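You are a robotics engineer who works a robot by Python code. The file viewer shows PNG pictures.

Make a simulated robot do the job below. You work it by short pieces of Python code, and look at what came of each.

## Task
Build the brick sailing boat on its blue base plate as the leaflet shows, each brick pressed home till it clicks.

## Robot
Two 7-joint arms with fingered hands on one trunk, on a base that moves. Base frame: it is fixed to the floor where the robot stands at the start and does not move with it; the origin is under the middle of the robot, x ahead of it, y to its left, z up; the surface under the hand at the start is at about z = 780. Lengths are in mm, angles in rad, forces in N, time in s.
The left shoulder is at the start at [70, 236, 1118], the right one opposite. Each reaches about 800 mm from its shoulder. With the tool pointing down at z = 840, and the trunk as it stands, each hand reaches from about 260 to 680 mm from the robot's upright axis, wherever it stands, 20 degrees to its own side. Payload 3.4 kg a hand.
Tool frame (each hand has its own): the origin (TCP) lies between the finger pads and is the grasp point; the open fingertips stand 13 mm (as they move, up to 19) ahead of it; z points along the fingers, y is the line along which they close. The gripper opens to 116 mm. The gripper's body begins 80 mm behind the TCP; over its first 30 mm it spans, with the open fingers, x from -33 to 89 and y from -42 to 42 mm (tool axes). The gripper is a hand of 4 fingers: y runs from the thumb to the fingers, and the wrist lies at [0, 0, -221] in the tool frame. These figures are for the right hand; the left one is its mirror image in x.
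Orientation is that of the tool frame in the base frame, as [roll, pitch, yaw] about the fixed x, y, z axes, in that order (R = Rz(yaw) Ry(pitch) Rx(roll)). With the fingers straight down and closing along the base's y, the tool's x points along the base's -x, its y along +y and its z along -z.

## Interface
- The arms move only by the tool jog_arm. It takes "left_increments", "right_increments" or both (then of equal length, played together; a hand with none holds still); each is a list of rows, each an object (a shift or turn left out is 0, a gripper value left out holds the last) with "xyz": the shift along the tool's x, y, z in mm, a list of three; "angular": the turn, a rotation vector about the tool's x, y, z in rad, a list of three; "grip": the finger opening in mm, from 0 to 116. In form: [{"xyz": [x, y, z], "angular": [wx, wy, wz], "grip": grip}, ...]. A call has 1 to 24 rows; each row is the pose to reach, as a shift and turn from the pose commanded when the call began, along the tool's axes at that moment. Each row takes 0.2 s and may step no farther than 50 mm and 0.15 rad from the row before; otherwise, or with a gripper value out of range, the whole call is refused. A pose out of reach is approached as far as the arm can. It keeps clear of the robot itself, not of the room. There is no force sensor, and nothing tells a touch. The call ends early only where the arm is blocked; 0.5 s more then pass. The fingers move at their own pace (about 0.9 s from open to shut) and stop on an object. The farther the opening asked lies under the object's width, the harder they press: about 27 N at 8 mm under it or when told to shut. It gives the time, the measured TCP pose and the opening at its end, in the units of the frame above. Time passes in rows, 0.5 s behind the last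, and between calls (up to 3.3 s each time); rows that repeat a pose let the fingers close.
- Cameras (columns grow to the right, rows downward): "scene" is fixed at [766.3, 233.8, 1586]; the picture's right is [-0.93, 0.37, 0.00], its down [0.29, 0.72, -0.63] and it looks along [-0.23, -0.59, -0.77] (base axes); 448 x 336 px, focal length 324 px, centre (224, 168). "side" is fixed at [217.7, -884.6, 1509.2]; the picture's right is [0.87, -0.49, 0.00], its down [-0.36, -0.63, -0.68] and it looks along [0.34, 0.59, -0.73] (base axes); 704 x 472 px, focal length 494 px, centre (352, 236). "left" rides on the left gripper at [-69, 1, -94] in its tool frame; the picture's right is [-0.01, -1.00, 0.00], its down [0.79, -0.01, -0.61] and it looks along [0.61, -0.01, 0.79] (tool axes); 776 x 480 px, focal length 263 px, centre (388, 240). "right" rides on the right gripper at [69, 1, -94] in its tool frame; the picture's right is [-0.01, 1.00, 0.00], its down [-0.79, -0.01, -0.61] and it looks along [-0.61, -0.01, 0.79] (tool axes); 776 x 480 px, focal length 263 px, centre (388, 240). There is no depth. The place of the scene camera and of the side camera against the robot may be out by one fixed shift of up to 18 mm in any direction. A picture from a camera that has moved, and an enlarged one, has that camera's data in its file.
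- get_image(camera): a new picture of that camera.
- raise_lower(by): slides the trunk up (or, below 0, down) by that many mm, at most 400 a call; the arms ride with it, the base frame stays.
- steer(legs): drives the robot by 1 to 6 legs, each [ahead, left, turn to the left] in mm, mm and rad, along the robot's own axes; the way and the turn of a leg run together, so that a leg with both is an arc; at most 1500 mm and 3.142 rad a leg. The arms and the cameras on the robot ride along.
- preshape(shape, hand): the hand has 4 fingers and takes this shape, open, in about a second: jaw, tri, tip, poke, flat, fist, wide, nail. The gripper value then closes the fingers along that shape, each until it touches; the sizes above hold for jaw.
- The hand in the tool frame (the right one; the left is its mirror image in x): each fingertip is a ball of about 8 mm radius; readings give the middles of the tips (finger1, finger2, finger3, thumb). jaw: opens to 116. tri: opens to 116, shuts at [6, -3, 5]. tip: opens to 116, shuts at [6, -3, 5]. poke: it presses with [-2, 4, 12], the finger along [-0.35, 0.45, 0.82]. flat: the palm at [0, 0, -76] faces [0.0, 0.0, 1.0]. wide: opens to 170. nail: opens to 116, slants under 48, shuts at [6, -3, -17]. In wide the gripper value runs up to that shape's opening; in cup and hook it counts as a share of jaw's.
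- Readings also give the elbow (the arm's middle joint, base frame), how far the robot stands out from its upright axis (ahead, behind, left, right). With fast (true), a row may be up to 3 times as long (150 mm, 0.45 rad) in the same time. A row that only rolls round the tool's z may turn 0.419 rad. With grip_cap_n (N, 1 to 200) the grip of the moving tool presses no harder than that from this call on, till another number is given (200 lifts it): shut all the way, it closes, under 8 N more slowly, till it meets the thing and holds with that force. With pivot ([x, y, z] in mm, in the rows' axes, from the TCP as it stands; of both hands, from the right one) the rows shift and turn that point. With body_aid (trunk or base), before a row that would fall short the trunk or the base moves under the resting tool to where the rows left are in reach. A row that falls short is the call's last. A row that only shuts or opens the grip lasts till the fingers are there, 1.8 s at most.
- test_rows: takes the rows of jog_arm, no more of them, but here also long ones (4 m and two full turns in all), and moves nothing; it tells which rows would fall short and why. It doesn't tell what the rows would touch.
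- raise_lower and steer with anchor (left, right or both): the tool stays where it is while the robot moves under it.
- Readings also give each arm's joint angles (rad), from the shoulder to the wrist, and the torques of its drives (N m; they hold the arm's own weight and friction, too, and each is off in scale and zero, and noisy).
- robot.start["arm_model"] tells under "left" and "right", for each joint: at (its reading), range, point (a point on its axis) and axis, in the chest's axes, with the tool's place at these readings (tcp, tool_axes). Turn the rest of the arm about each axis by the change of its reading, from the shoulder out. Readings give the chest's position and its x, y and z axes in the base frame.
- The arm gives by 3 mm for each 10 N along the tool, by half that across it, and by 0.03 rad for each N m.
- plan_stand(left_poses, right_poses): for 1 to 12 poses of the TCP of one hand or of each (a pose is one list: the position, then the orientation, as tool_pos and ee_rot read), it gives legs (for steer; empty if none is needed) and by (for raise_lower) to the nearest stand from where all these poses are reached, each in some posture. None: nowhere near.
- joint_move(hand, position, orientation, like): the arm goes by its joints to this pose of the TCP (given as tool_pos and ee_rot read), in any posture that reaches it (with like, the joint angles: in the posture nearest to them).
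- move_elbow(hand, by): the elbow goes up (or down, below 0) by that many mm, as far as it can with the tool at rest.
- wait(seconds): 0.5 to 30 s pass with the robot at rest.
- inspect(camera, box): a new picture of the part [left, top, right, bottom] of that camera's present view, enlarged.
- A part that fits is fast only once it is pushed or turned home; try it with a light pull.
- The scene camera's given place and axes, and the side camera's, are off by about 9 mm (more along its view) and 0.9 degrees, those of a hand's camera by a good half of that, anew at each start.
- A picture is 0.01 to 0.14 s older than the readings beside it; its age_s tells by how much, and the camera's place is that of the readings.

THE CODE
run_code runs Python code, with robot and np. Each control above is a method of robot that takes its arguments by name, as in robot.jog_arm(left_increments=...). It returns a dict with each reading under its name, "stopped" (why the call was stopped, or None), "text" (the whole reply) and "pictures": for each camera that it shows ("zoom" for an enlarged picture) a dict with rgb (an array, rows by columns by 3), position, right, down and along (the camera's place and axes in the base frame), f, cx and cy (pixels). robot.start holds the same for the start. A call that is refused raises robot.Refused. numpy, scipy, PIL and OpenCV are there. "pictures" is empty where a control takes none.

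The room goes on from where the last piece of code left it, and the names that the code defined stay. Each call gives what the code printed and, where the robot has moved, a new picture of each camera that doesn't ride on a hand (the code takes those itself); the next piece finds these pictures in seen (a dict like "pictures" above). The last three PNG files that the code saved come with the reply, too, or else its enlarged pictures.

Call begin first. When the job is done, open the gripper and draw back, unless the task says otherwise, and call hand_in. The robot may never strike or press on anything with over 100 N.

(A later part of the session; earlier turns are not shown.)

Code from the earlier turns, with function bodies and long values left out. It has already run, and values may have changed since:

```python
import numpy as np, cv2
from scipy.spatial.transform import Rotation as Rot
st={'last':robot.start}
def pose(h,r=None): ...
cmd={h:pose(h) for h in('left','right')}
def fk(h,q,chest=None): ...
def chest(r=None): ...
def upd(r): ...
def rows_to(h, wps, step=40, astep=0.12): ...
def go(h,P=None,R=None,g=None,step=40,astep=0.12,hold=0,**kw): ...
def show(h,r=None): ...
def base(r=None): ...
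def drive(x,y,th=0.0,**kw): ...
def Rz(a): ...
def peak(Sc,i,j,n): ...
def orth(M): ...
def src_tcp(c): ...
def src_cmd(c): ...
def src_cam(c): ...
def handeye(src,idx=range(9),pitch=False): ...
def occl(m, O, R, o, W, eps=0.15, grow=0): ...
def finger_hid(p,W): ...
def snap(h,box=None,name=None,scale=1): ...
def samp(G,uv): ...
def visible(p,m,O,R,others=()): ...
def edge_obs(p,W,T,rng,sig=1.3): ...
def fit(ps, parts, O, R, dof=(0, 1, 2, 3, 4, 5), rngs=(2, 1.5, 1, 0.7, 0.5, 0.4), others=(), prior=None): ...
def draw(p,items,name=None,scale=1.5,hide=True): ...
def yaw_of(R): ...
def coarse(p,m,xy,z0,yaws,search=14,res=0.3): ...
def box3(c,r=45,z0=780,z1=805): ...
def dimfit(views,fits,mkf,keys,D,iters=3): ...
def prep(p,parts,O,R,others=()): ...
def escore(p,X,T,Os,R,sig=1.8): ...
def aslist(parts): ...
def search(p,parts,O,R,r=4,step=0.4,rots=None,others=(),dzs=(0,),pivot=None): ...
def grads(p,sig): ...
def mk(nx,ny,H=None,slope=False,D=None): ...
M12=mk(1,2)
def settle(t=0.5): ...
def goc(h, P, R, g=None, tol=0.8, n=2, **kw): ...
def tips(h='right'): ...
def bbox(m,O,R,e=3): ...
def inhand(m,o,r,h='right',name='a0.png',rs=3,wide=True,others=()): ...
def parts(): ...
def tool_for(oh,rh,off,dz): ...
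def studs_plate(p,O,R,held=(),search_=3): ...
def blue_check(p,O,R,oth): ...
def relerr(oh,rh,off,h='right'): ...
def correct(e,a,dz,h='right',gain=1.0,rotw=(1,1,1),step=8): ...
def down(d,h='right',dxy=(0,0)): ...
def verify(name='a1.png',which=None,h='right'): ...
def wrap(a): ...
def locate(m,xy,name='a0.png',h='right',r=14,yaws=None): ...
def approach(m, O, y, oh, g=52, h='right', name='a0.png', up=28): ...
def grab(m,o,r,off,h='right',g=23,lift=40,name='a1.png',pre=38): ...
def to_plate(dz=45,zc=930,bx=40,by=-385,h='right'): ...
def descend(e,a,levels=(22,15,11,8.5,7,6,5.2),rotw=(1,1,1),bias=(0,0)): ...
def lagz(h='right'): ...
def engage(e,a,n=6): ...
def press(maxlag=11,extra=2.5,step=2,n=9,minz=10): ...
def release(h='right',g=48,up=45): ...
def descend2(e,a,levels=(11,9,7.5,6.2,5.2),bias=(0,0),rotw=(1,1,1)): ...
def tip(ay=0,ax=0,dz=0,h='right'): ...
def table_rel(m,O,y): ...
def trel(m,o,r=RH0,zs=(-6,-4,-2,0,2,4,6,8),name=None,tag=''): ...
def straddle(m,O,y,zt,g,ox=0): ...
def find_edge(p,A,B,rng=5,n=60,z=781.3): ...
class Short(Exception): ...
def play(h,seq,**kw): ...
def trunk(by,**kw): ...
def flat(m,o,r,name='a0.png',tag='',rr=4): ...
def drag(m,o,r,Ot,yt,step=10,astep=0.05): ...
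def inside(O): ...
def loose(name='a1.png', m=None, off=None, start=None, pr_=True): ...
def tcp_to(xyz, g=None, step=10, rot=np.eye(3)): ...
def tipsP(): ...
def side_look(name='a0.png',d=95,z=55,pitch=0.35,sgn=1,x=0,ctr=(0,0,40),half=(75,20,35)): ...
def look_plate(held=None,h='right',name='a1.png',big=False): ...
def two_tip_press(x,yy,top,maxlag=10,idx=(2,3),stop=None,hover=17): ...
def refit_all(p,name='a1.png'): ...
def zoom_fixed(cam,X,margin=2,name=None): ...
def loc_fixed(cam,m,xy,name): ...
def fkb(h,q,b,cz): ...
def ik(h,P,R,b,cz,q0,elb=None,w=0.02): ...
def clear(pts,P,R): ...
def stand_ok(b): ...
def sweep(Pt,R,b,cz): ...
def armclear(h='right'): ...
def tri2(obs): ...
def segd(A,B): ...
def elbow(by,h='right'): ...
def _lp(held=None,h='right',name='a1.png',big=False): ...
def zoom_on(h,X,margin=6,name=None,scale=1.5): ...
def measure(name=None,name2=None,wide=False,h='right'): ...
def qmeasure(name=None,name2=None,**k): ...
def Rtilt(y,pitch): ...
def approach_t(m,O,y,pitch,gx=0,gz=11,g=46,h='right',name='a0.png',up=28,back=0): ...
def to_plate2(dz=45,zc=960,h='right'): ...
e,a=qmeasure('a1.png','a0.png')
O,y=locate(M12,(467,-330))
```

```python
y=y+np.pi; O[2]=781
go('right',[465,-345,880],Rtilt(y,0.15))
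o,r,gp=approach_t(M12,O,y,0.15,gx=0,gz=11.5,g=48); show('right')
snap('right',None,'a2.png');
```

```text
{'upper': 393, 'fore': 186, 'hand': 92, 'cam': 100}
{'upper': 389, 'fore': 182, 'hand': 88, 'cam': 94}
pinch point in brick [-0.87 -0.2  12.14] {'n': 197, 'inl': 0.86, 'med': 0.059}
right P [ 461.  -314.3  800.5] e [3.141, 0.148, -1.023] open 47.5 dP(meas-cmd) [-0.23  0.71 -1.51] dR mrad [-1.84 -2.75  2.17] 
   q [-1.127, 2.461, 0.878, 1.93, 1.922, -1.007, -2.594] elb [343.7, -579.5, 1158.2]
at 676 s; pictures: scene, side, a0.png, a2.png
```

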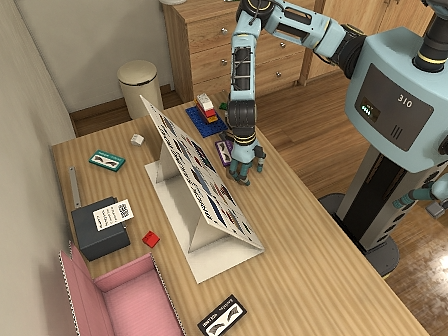

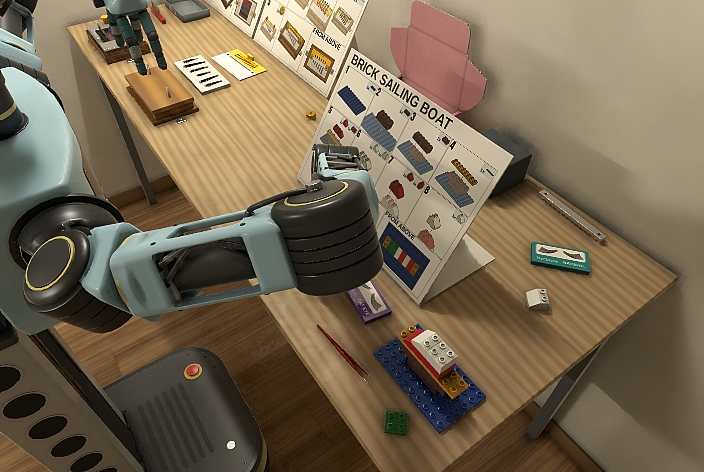

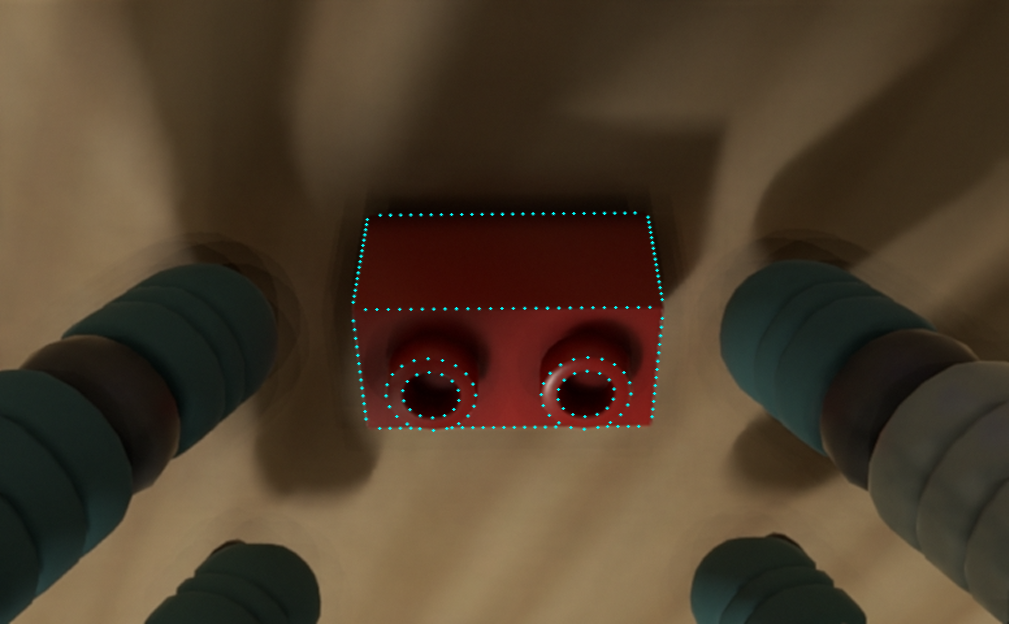

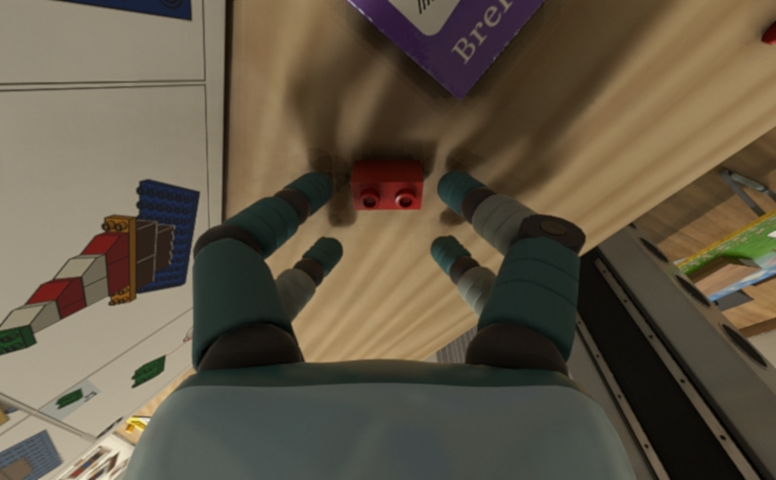

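```python
go('right',cmd['right'][0]+Rz(y)@[0.7,0.2,-0.4],hold=1)
grab(M12,o+[0.7,0,0],r,[-24,0,89.6],g=10,lift=40,name='a2.png')
go('right',[430,-340,900]); go('right',[420,-450,975],Rtilt(1.677,0.15))
drive(40,-385,0.2); show('right')
e,a=to_plate2(45,975)
```

```text
tips [[18.8, 21.1, 3.9], [-18.8, 5.4, -1.2], [-19.3, -5.0, -0.9], [19.2, -19.8, 2.5]] open 24.1
in hand [20.1  -0.37 15.66] tilt/yaw mrad [-37.87 151.82   0.73] {'n': 172, 'inl': 0.96, 'med': 0.023}
base [  47.9 -391.8    0.2]
right P [ 464.  -580.6  973.4] e [3.141, 0.152, -1.352] open 23.4 dP(meas-cmd) [0. 0. 0.] dR mrad [0. 0. 0.] 
   q [-0.539, 1.848, 0.855, 2.138, 2.044, -1.58, -2.386] elb [275.4, -845.0, 1147.9]
right P [ 498.2 -613.8  934. ] e [3.106, 0.152, -1.465] open 23.4 dP(meas-cmd) [-0.5   0.77 -1.09] dR mrad [ 0.49 -4.49  2.16] 
   q [-0.604, 1.827, 0.761, 2.019, 1.96, -1.531, -2.438] elb [279.7, -847.2, 1138.5]
in hand [20.18 -0.77 15.87] tilt/yaw mrad [-17.35 161.23   2.59] {'n': 175, 'inl': 0.9, 'med': 0.075}
plate [ 496.95 -607.65  780.91] yaw 1.6787 tilt [-1.21 -0.53] studs 22 res 0.039 ring-edge diff [-0.02 -0.07  0.2 ] {'n': 1712, 'inl': 0.52, 'med': 0.11}
  REL pos [ 0.27 -0.92 44.74] rot mrad [18.95  9.55  4.69]
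at 688 s; pictures: scene, side, a2.png, a0.png, a1.png
```

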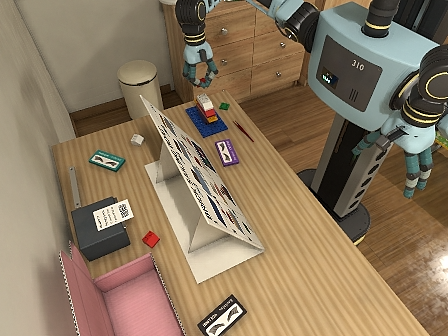

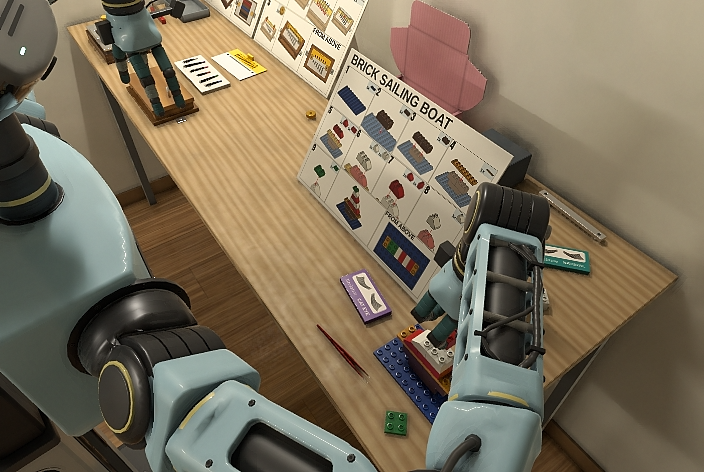

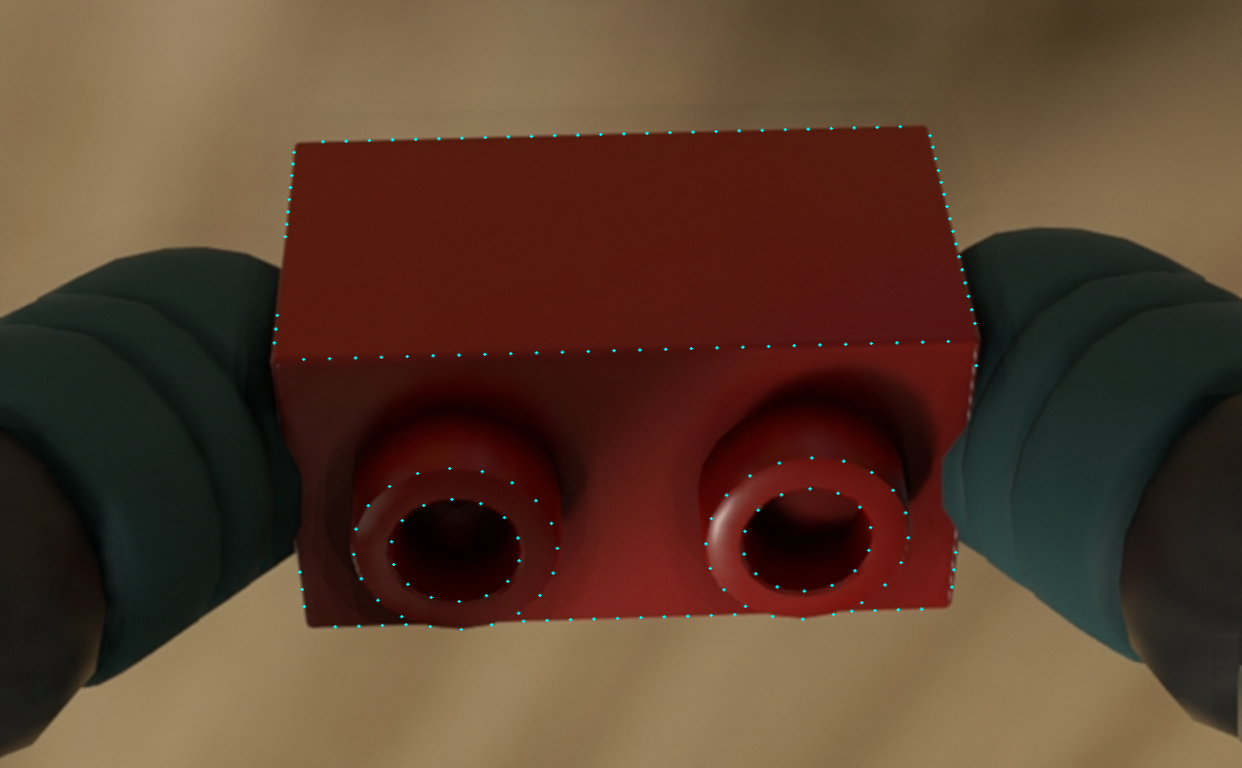

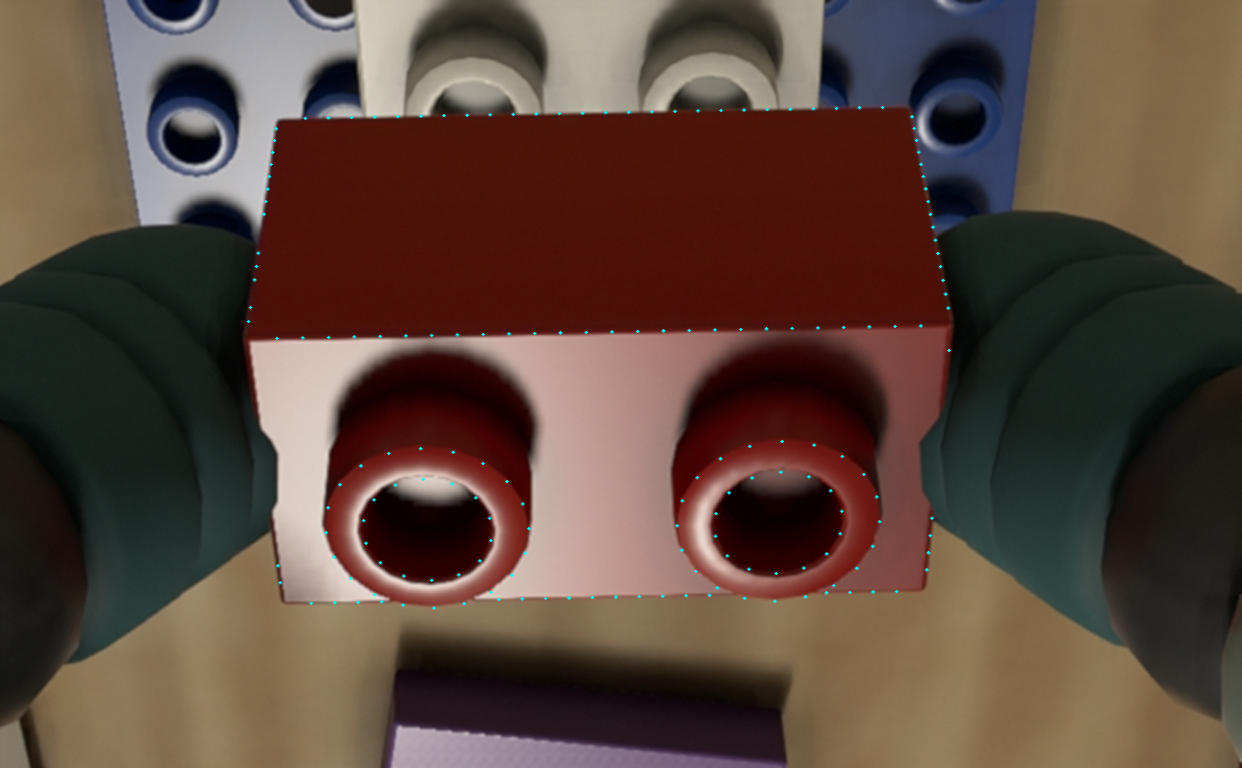

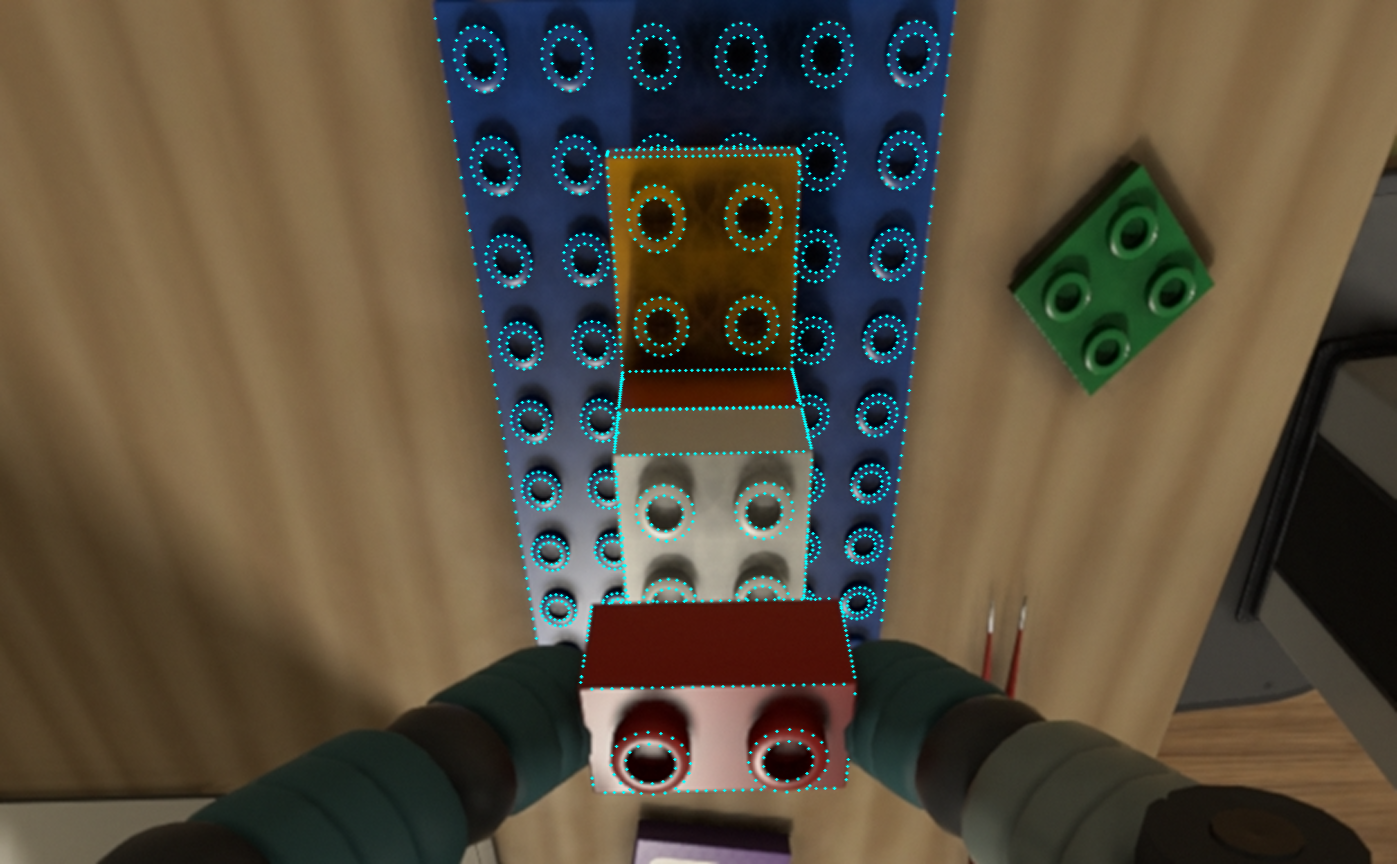

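```python
e,a=descend(e,a,bias=(-0.2,0))
e,a=engage(e,a,n=4)
e,a=qmeasure('a1.png','a0.png'); print(tipsP().round(1))
```

```text
rel [-0.63 -0.56 23.21] rot [ 6. -1.  4.] | hand [20.22 -0.83 15.68] [-17. 160.   2.] | lag -0.3 | plate [ 496.8 -606.7  780.7] inl ['0.53', '0.92'] | tq 6.33
rel [ 0.5   0.23 14.54] rot [-5. -2.  5.] | hand [20.3  -0.84 15.7 ] [-16. 164.   2.] | lag -0.4 | plate [ 498.  -606.3  780.9] inl ['0.53', '0.93'] | tq 6.24
rel [-0.08  0.83 10.51] rot [-7.  0.  5.] | hand [20.37 -0.91 15.6 ] [-19. 165.   2.] | lag -1.1 | plate [ 497.1 -607.7  780.8] inl ['0.55', '0.89'] | tq 7.03
rel [-0.15 -0.15  9.01] rot [1. 6. 7.] | hand [20.29 -0.85 15.7 ] [-16. 164.   3.] | lag 0.4 | plate [ 498.3 -608.7  781.9] inl ['0.55', '0.89'] | tq 6.77
rel [0.18 0.01 6.65] rot [8. 1. 1.] | hand [20.35 -0.95 15.65] [ -7. 166.   5.] | lag 0.5 | plate [ 497.3 -606.7  782.3] inl ['0.54', '0.88'] | tq 7.09
rel [-0.79 -0.45  6.32] rot [9. 3. 2.] | hand [20.38 -0.94 15.66] [ -6. 168.   5.] | lag 0.1 | plate [ 496.5 -607.3  781.5] inl ['0.55', '0.86'] | tq 6.75
rel [-0.3  -0.54  5.74] rot [11.  4.  3.] | hand [20.38 -0.93 15.66] [ -5. 168.   6.] | lag 2.0 | plate [ 497.4 -608.3  782.9] inl ['0.54', '0.87'] | tq 6.55
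rel [-0.89 -0.14  4.36] rot [10.  2.  2.] | hand [20.4  -0.95 15.6 ] [ -6. 167.   4.] | lag -0.5 | plate [ 496.6 -607.   780.8] inl ['0.53', '0.89'] | tq 6.19
rel [-0.22 -0.05  3.72] rot [11.  3.  1.] | hand [20.42 -0.94 15.57] [ -4. 168.   4.] | lag 1.2 | plate [ 496.2 -606.4  782.2] inl ['0.54', '0.91'] | tq 6.26
rel [-0.23 -0.07  3.7 ] rot [11.  3.  1.] | hand [20.42 -0.94 15.57] [ -5. 168.   4.] | lag 1.2 | plate [ 496.2 -606.4  782.2] inl ['0.53', '0.91'] | tq 6.26
[[-23.7  21.1 106.4]
 [ 11.7   5.8 116.4]
 [ 11.4  -4.3 116.3]
 [-24.6 -20.4 104.8]]
at 695 s; pictures: scene, side, a1.png, a0.png
```

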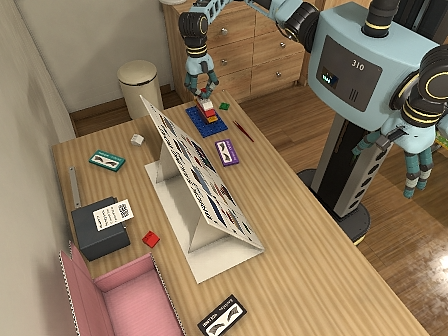

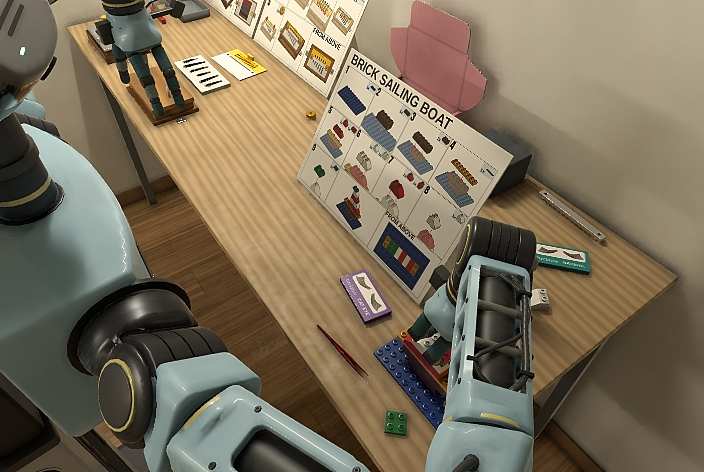

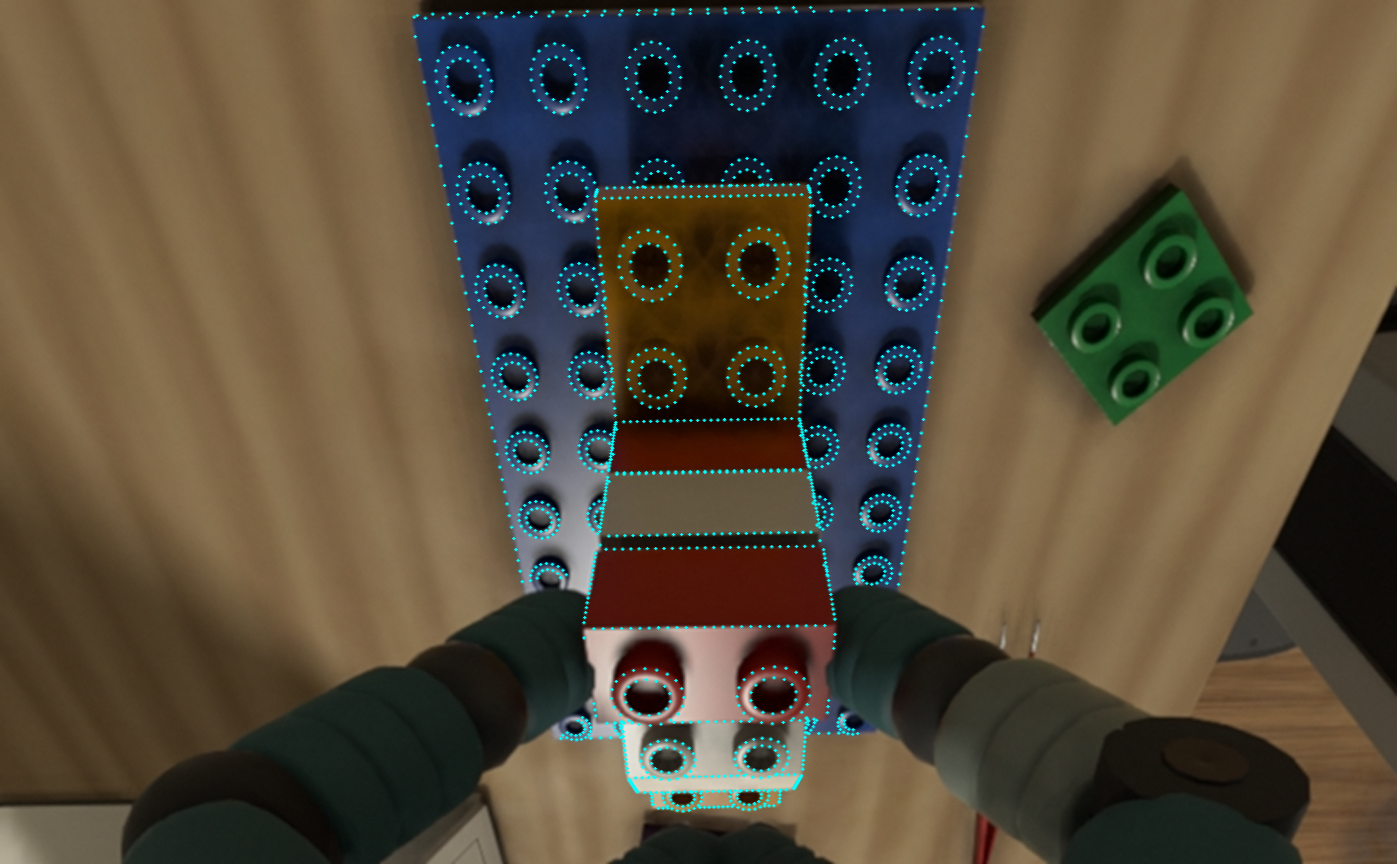

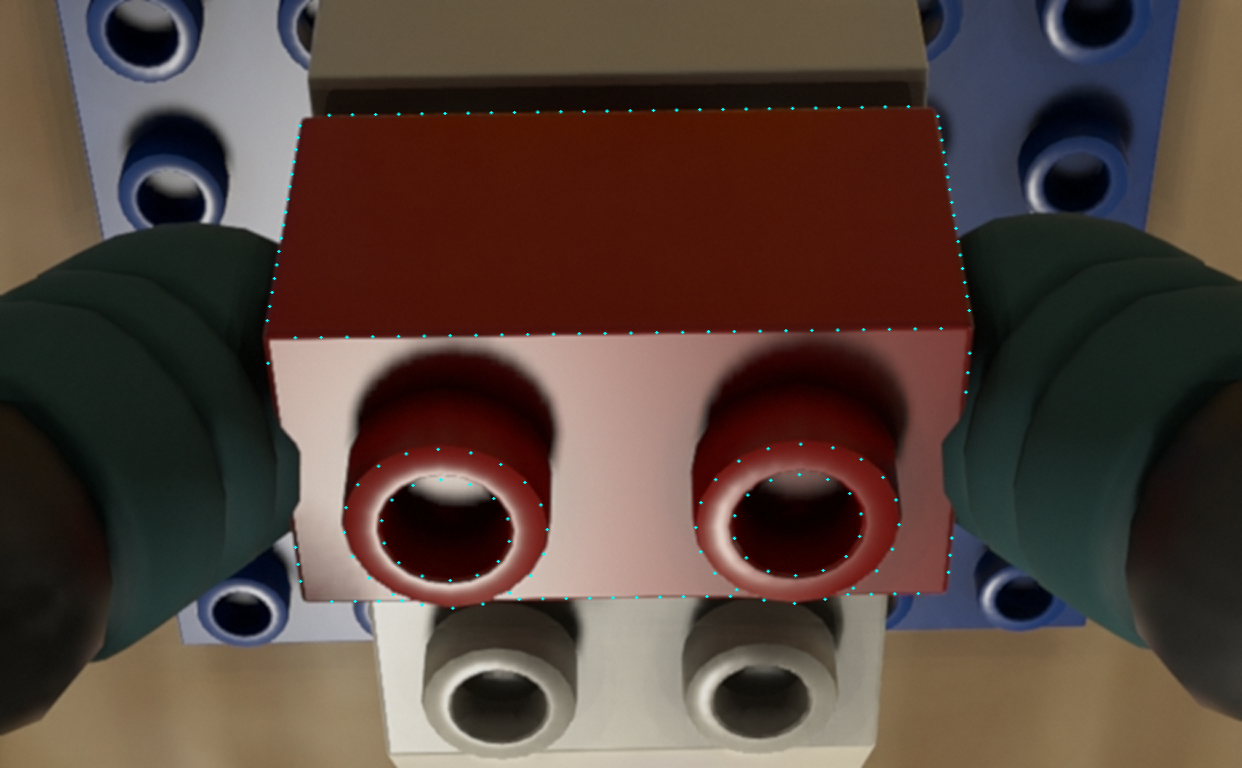

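```python
st['lag0']=0.0
e,a=press(step=1.2,n=9,maxlag=8,extra=2.5)
e,a=qmeasure('a1.png','a0.png')
```

```text
rel [-0.18 -0.01  3.15] rot [11. 29. -0.] | hand [20.78 -0.94 15.33] [ -4. 192.   3.] | lag 1.0 | plate [ 497.2 -606.3  781.5] inl ['0.53', '0.89'] | tq 5.64
rel [-0.21 -0.06  2.96] rot [10. 11. -0.] | hand [20.49 -1.04 15.3 ] [ -4. 173.   2.] | lag 2.0 | plate [ 497.2 -606.2  781.6] inl ['0.53', '0.88'] | tq 5.85
rel [-0.2  -0.06  2.74] rot [12. 31.  1.] | hand [20.75 -1.02 15.15] [ -2. 192.   3.] | lag 1.9 | plate [ 498.4 -606.4  780.7] inl ['0.53', '0.92'] | tq 4.54
rel [-0.13 -0.05  1.24] rot [13.  9. -0.] | hand [20.38 -1.03 15.26] [ -1. 169.   3.] | lag 1.2 | plate [ 496.8 -606.9  780.2] inl ['0.54', '0.89'] | tq 4.93
rel [-0.48  0.01  0.34] rot [17.  9.  4.] | hand [20.55 -0.97 15.04] [  3. 169.   7.] | lag 2.0 | plate [ 498.  -608.9  780.9] inl ['0.54', '0.84'] | tq 4.99
rel [-0.32 -0.02 -0.04] rot [ 9. 22.  2.] | hand [20.58 -1.03 14.64] [ -2. 179.   6.] | lag 3.6 | plate [ 497.4 -607.3  780.8] inl ['0.52', '0.89'] | tq 3.83
rel [-0.39 -0.03  0.  ] rot [ 8. 21.  2.] | hand [20.59 -1.04 14.61] [ -3. 179.   5.] | lag 3.6 | plate [ 497.4 -607.3  780.8] inl ['0.52', '0.86'] | tq 3.83
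at 698 s; pictures: scene, side, a1.png, a0.png
```

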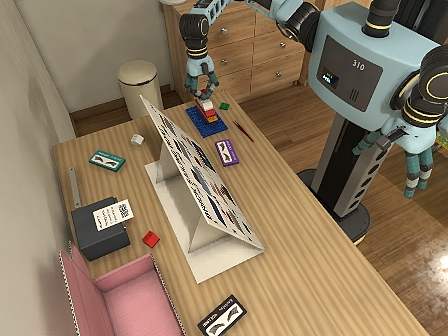

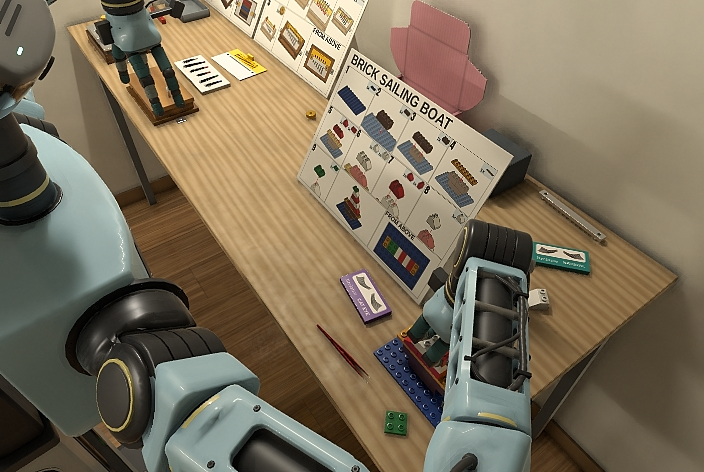

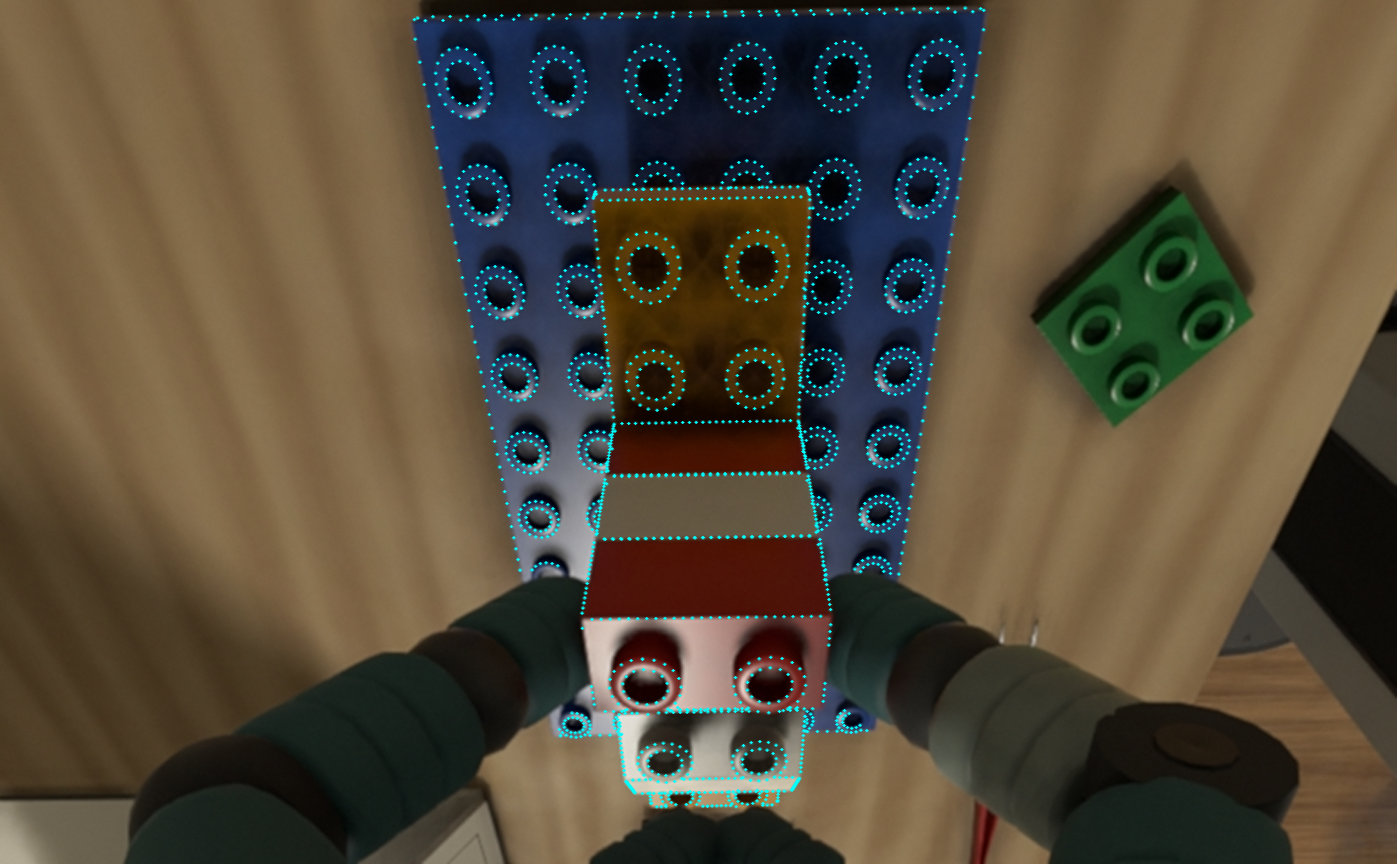

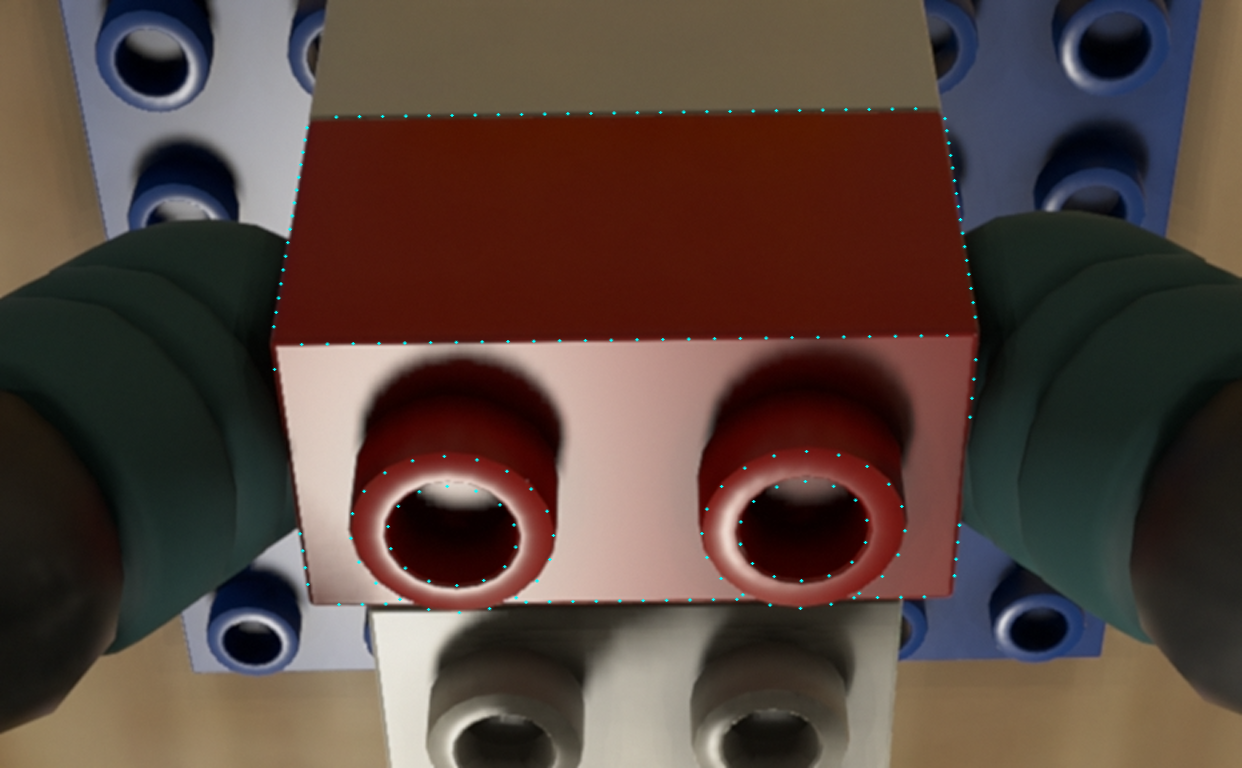

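```python
down(2.5); e,a=qmeasure()
release(up=55)
```

```text
rel [-0.37  0.01 -0.02] rot [10. 21.  3.] | hand [20.54 -1.21 14.28] [  1. 176.   6.] | lag 5.7 | plate [ 497.2 -606.8  780.8] inl ['0.53', '0.87'] | tq 1.31
rel [-0.38 -0.03  0.06] rot [ 9. 23.  3.] | hand [20.71 -1.11 14.71] [ -2. 179.   5.] | lag 2.0 | plate [ 497.3 -607.   780.8] inl ['0.53', '0.87'] | tq 4.99
   tips [[19.4, 31.4, 4.0], [-18.7, 30.6, 4.9], [-19.4, -31.2, 5.6], [19.2, -33.2, 4.1]] open 48.8
plate [ 498.6  -607.44  780.66] yaw 1.6804 tilt [ 0.48 -0.89] studs 30 res 0.039 ring-edge diff [ 0.   -0.05  0.03] {'n': 2440, 'inl': 0.53, 'med': 0.106}
part 8 off [-0.27  0.08  0.09] rot [ 5. 15. -1.] {'n': 206, 'inl': 0.88, 'med': 0.066}
at 703 s; pictures: scene, side, a1.png
```

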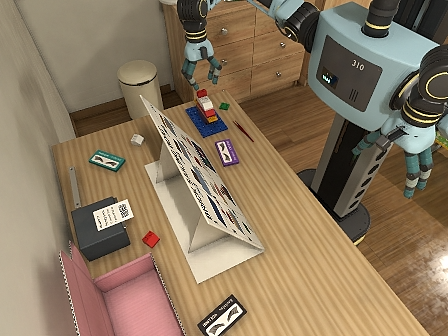

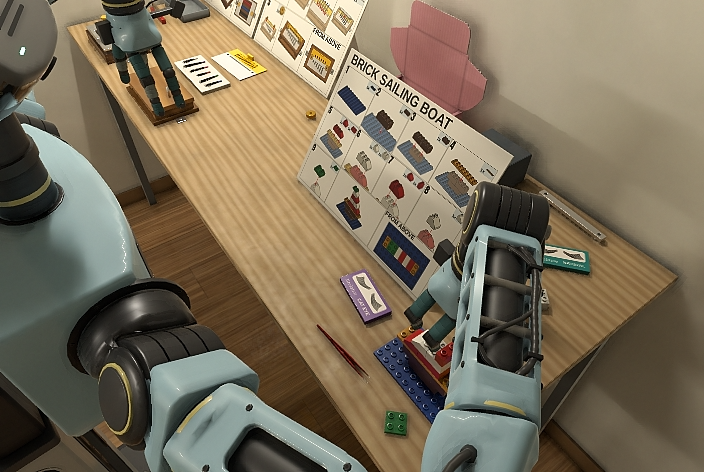

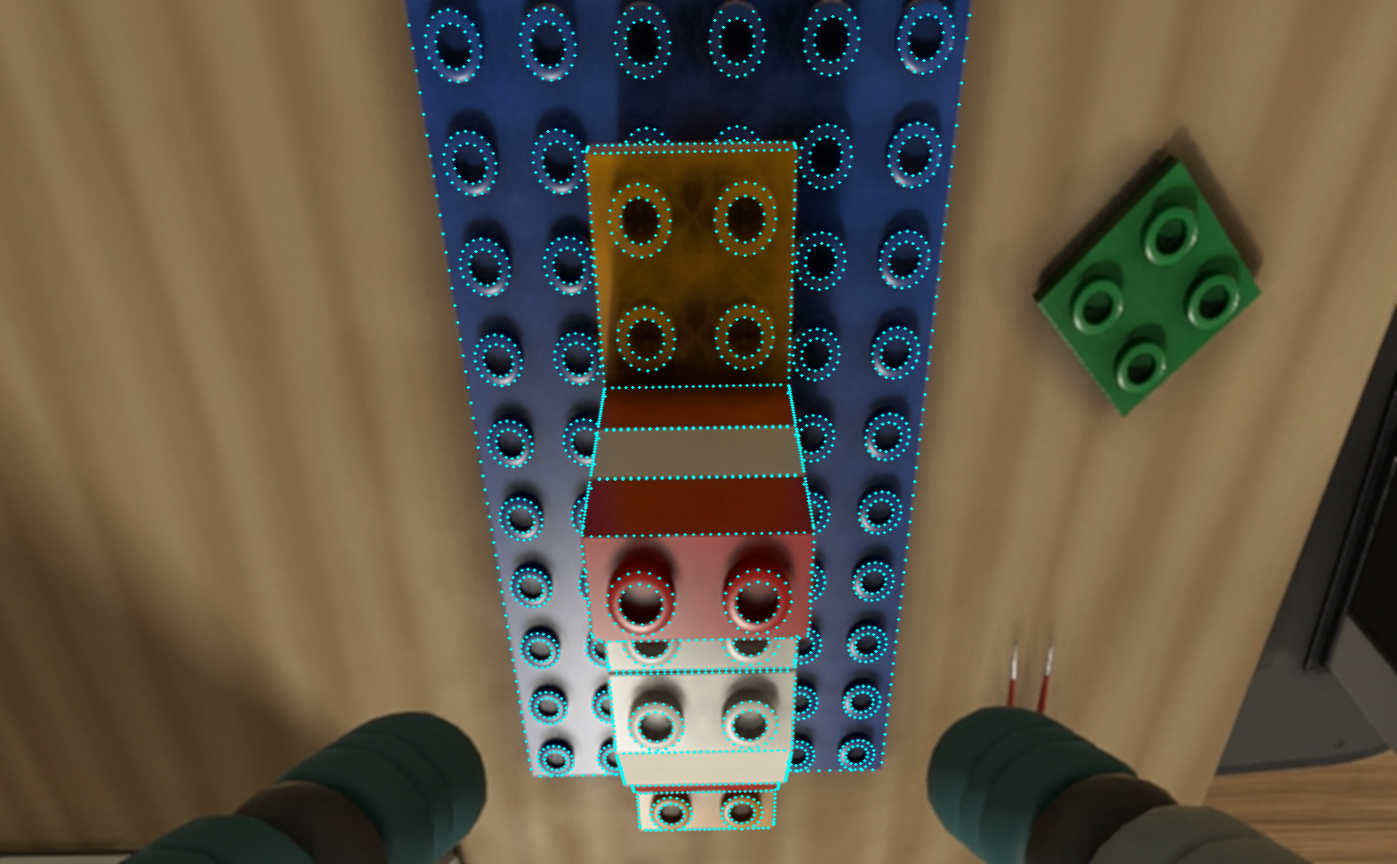

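```python
Ob=np.array([788,-209,781.]); yb=2.19
def want_t(O,y,pitch,gx=0,gz=11):
    Rt=Rtilt(y,pitch); return O+Rz(y)@[gx,0,gz]-Rt@[19,0,5],Rt
def sweep2(Pt,R,b,cz,q7=2.8):
    out=[]; qq=np.array([-0.8,2.1,0.3,1.6,2.0,-0.7,q7]); sh=fkb('right',qq,b,cz)[2][1]; W=Pt-R@[0,0,221]; ax=(W-sh)/np.linalg.norm(W-sh); up=np.array([0,0,1.])-ax*ax[2]; up/=np.linalg.norm(up); rt=np.cross(ax,up)
    for s in(0,0.35,0.7,1.05):
        elb=(sh+W)/2+200*(up*np.cos(s)+rt*np.sin(s))
        q,err,pts=ik('right',Pt,R,b,cz,qq,elb); Pf,Rf,_,_=fkb('right',q,b,cz)
        out.append((s,round(err,1),round(1000*np.linalg.norm(Rot.from_matrix(Rf@R.T).as_rotvec())),clear(pts,Pt,R)['fore'],q,pts[3].round()))
    return out
Pt,Rt=want_t(Ob,yb,0.0)
for b in ((230,-60,0.8),(210,-130,1.2),(250,0,0.6),(260,40,0.4),(270,80,0.6),(230,-200,0.9)):
    print(b,np.round(stand_ok(np.array(b,float))))
    for o_ in sweep2(Pt,Rt,b,1240): print('   ',o_)
```

```text
(230, -60, 0.8) [322.  45.]
    (0, np.float64(0.0), 0, 81, array([-1.  ,  2.33, -0.39,  1.83,  2.83, -0.13,  2.75]), array([ 711., -200., 1316.]))
    (0.35, np.float64(0.0), 0, 81, array([-0.98,  2.29, -0.38,  1.83,  2.58, -0.14,  2.97]), array([ 710., -209., 1315.]))
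    (0.7, np.float64(0.1), 1, 81, array([-0.98,  2.29, -0.38,  1.83,  2.58, -0.14,  2.97]), array([ 710., -209., 1315.]))
    (1.05, np.float64(0.1), 1, 81, array([-0.98,  2.29, -0.38,  1.83,  2.58, -0.14,  2.97]), array([ 710., -210., 1315.]))
(210, -130, 1.2) [246.  37.]
    (0, np.float64(0.0), 0, 82, array([-0.47,  2.  , -1.03,  1.85,  2.83, -0.11,  2.68]), array([ 716., -194., 1317.]))
    (0.35, np.float64(0.0), 0, 81, array([-0.38,  1.98, -1.08,  1.85,  2.51, -0.13,  2.97]), array([ 714., -205., 1316.]))
    (0.7, np.float64(0.1), 1, 81, array([-0.37,  1.98, -1.08,  1.85,  2.51, -0.13,  2.97]), array([ 714., -205., 1316.]))
    (1.05, np.float64(0.1), 1, 81, array([-0.37,  1.98, -1.09,  1.85,  2.51, -0.13,  2.97]), array([ 714., -206., 1316.]))
(250, 0, 0.6) [392.  37.]
    (0, np.float64(0.0), 0, 80, array([-1.08,  2.44, -0.28,  1.8 ,  2.83, -0.16,  2.68]), array([ 702., -197., 1314.]))
    (0.35, np.float64(0.0), 0, 79, array([-1.06,  2.38, -0.26,  1.8 ,  2.5 , -0.18,  2.97]), array([ 700., -212., 1313.]))
    (0.7, np.float64(0.1), 1, 79, array([-1.05,  2.38, -0.25,  1.8 ,  2.5 , -0.18,  2.97]), array([ 700., -212., 1313.]))
    (1.05, np.float64(0.1), 1, 79, array([-1.05,  2.38, -0.25,  1.79,  2.5 , -0.18,  2.97]), array([ 700., -212., 1313.]))
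(260, 40, 0.4) [455.  42.]
    (0, np.float64(5.1), 11, 72, array([-1.12,  2.48, -0.09,  1.71,  2.42, -0.28,  2.97]), array([ 671., -227., 1308.]))
    (0.35, np.float64(5.0), 11, 72, array([-1.12,  2.48, -0.09,  1.71,  2.42, -0.28,  2.97]), array([ 671., -227., 1308.]))
    (0.7, np.float64(5.0), 11, 72, array([-1.12,  2.47, -0.09,  1.71,  2.42, -0.28,  2.97]), array([ 671., -228., 1308.]))
    (1.05, np.float64(5.0), 11, 72, array([-1.12,  2.47, -0.08,  1.71,  2.42, -0.28,  2.97]), array([ 671., -228., 1308.]))
(270, 80, 0.6) [459.   9.]
    (0, np.float64(0.0), 0, 80, array([-0.94,  2.24, -0.47,  1.8 ,  2.83, -0.15,  2.44]), array([ 704., -179., 1314.]))
    (0.35, np.float64(0.0), 0, 77, array([-0.83,  2.11, -0.47,  1.8 ,  2.2 , -0.23,  2.97]), array([ 690., -210., 1310.]))
    (0.7, np.float64(0.1), 1, 77, array([-0.83,  2.11, -0.47,  1.8 ,  2.2 , -0.23,  2.97]), array([ 690., -210., 1310.]))
    (1.05, np.float64(0.1), 1, 77, array([-0.83,  2.11, -0.47,  1.8 ,  2.19, -0.23,  2.97]), array([ 689., -211., 1310.]))
(230, -200, 0.9) [188.  51.]
    (0, np.float64(4.9), 68, 86, array([-1.08,  2.45, -0.22,  1.8 ,  2.83, -0.16,  2.97]), array([ 720., -251., 1313.]))
    (0.35, np.float64(4.9), 68, 86, array([-1.08,  2.45, -0.22,  1.8 ,  2.83, -0.16,  2.97]), array([ 720., -252., 1313.]))
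    (0.7, np.float64(4.9), 68, 86, array([-1.08,  2.45, -0.22,  1.8 ,  2.83, -0.16,  2.97]), array([ 720., -252., 1313.]))
    (1.05, np.float64(4.9), 68, 86, array([-1.08,  2.45, -0.22,  1.8 ,  2.83, -0.16,  2.97]), array([ 720., -252., 1313.]))
at 703 s; pictures: none, as the robot has not moved
```

```python
go('right',[440,-630,1000],Rtilt(1.677,0.0),hold=1)
trunk(1240-st['last']['chest position'][2]); show('right')
q=np.array(st['last']['right_joint angles']); 
wps=[]
for q6 in np.linspace(q[5],-0.35,5)[1:]:
    q2=q.copy(); q2[5]=q6; P2,R2,pts,_=fk('right',q2,chest()); wps.append((P2,R2,None)); print(P2,clear(pts,P2,R2))
print(st['last']['left_tool_pos'])
```

```text
chest [49.5, -388.2, 1237.0]
right P [ 440.  -627.4 1163.1] e [-3.14, 0.005, -1.467] open 48.9 dP(meas-cmd) [0. 0. 0.] dR mrad [0. 0. 0.] 
   q [-0.403, 1.752, 0.876, 2.197, 1.993, -1.829, -2.253] elb [259.4, -858.3, 1292.8]
[ 482.32 -559.76 1180.84] {'upper': 588, 'fore': 460, 'hand': 280, 'cam': 369}
[ 520.02 -502.1  1224.18] {'upper': 588, 'fore': 460, 'hand': 264, 'cam': 335}
[ 546.59 -461.44 1289.49] {'upper': 588, 'fore': 460, 'hand': 292, 'cam': 320}
[ 558.45 -443.27 1367.95] {'upper': 588, 'fore': 460, 'hand': 353, 'cam': 328}
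[283.4, -44.3, 1221.2]
at 706 s; pictures: scene, side
```

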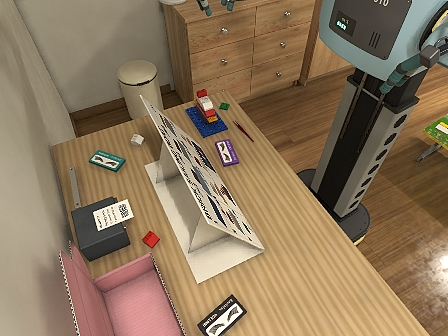

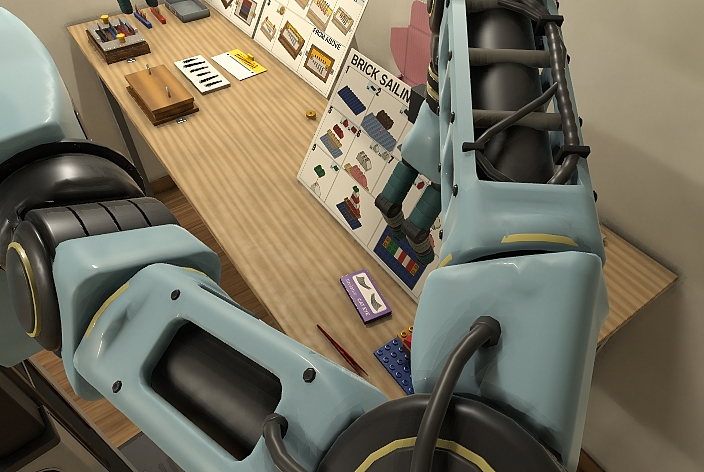

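```python
drive(60,-150,0.3)
q=np.array(st['last']['right_joint angles']); wps=[]
for q6 in np.linspace(q[5],-0.35,5)[1:]:
    q2=q.copy(); q2[5]=q6; P2,R2,pts,_=fk('right',q2,chest()); wps.append((P2,R2,None))
play('right',rows_to('right',wps)); show('right')
q=np.array(st['last']['right_joint angles']); like=q.copy(); like[4]-=np.pi; like[5]*=-1; like[6]+=np.pi
print('like',like, fk('right',like,chest())[0])
L=st['last']
r=upd(robot.joint_move(hand='right',position=[float(v) for v in L['right_tool_pos']],orientation=[float(v) for v in L['right_ee_rot']],like=[float(v) for v in like]))
cmd['right']=pose('right'); show('right'); print(r['stopped'])
```

```text
base [  46.   -147.2     0.29]
right P [ 561.9 -148.1 1369.3] e [-1.721, 0.885, -0.593] open 48.9 dP(meas-cmd) [-1.55  2.37  2.82] dR mrad [-2.35  3.03  1.67] 
   q [-0.461, 1.758, 0.955, 2.197, 1.958, -0.375, -2.206] elb [308.4, -593.2, 1297.9]
like [-0.46  1.76  0.95  2.2  -1.18  0.38  0.94] [ 559.94 -148.57 1369.51]
right P [ 562.2 -148.  1370.1] e [-1.72, 0.885, -0.586] open 48.9 dP(meas-cmd) [0. 0. 0.] dR mrad [0. 0. 0.] 
   q [-0.386, 1.775, 0.873, 2.196, -1.141, 0.353, 0.904] elb [308.0, -591.7, 1299.0]
None
at 716 s; pictures: scene, side
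```

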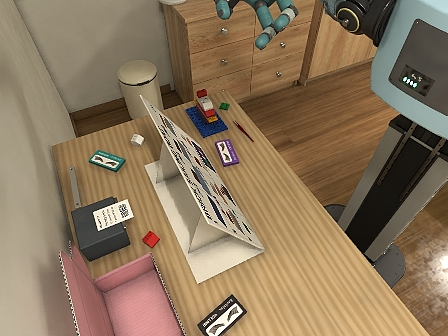

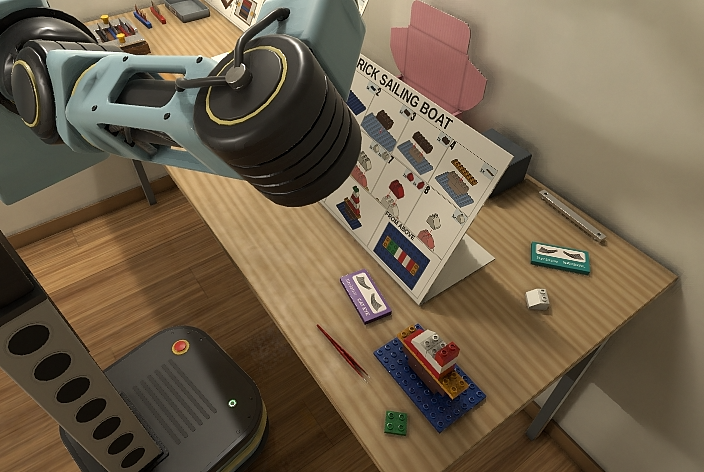

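```python
q=np.array(st['last']['right_joint angles']); wps=[]
for q6 in np.linspace(q[5],1.7,5)[1:]:
    q2=q.copy(); q2[5]=q6; P2,R2,pts,_=fk('right',q2,chest()); wps.append((P2,R2,None))
play('right',rows_to('right',wps)); show('right')
b=base(); go('right',[b[0]+480,b[1]-200,1150],Rtilt(1.70,0.0)); show('right')
drive(b[0],b[1],0.8); drive(230,-60,0.8); show('right'); print(armclear(), stand_ok(base()))
go('right',[778,-194,1130],Rtilt(2.19,0.0),hold=1); show('right'); print(armclear())
snap('right',None,'a2.png');
```

```text
right P [ 474.6 -319.5 1170.8] e [-3.045, 0.089, -1.374] open 48.9 dP(meas-cmd) [-0.94 -0.52 -0.75] dR mrad [-2.07 -1.92 -5.46] 
   q [-0.318, 1.78, 0.806, 2.213, -1.136, 1.688, 0.913] elb [302.9, -594.5, 1303.6]
right P [ 522.1 -347.8 1150.4] e [-3.141, -0.001, -1.448] open 48.9 dP(meas-cmd) [-3.9 -0.6  0.4] dR mrad [-0.92 -0.71 -6.41] 
   q [-0.429, 1.922, 0.726, 1.995, -1.169, 1.676, 0.813] elb [319.8, -571.4, 1332.2]
base [  46.8  -148.3     0.79]
base [232.  -59.7   0.8]
right P [ 746.7   -4.  1147.5] e [3.14, 0.0, -0.948] open 48.9 dP(meas-cmd) [0. 0. 0.] dR mrad [0. 0. 0.] 
   q [-0.421, 1.909, 0.724, 2.005, -1.175, 1.681, 0.817] elb [672.4, -303.5, 1328.3]
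{'upper': 261, 'fore': 277, 'hand': 136, 'cam': 235} (np.float64(321.8125244370543), np.float64(43.17999932460964))
right P [ 777.3 -195.5 1132.5] e [-3.14, 0.001, -0.947] open 48.9 dP(meas-cmd) [-0.7 -1.5  2.5] dR mrad [ 1.74 -0.71  4.59] 
   q [0.848, 2.194, -0.749, 2.063, -1.129, 1.546, 0.208] elb [553.6, -404.3, 1345.6]
{'upper': 301, 'fore': 302, 'hand': 122, 'cam': 227}
at 726 s; pictures: scene, side, a2.png
```

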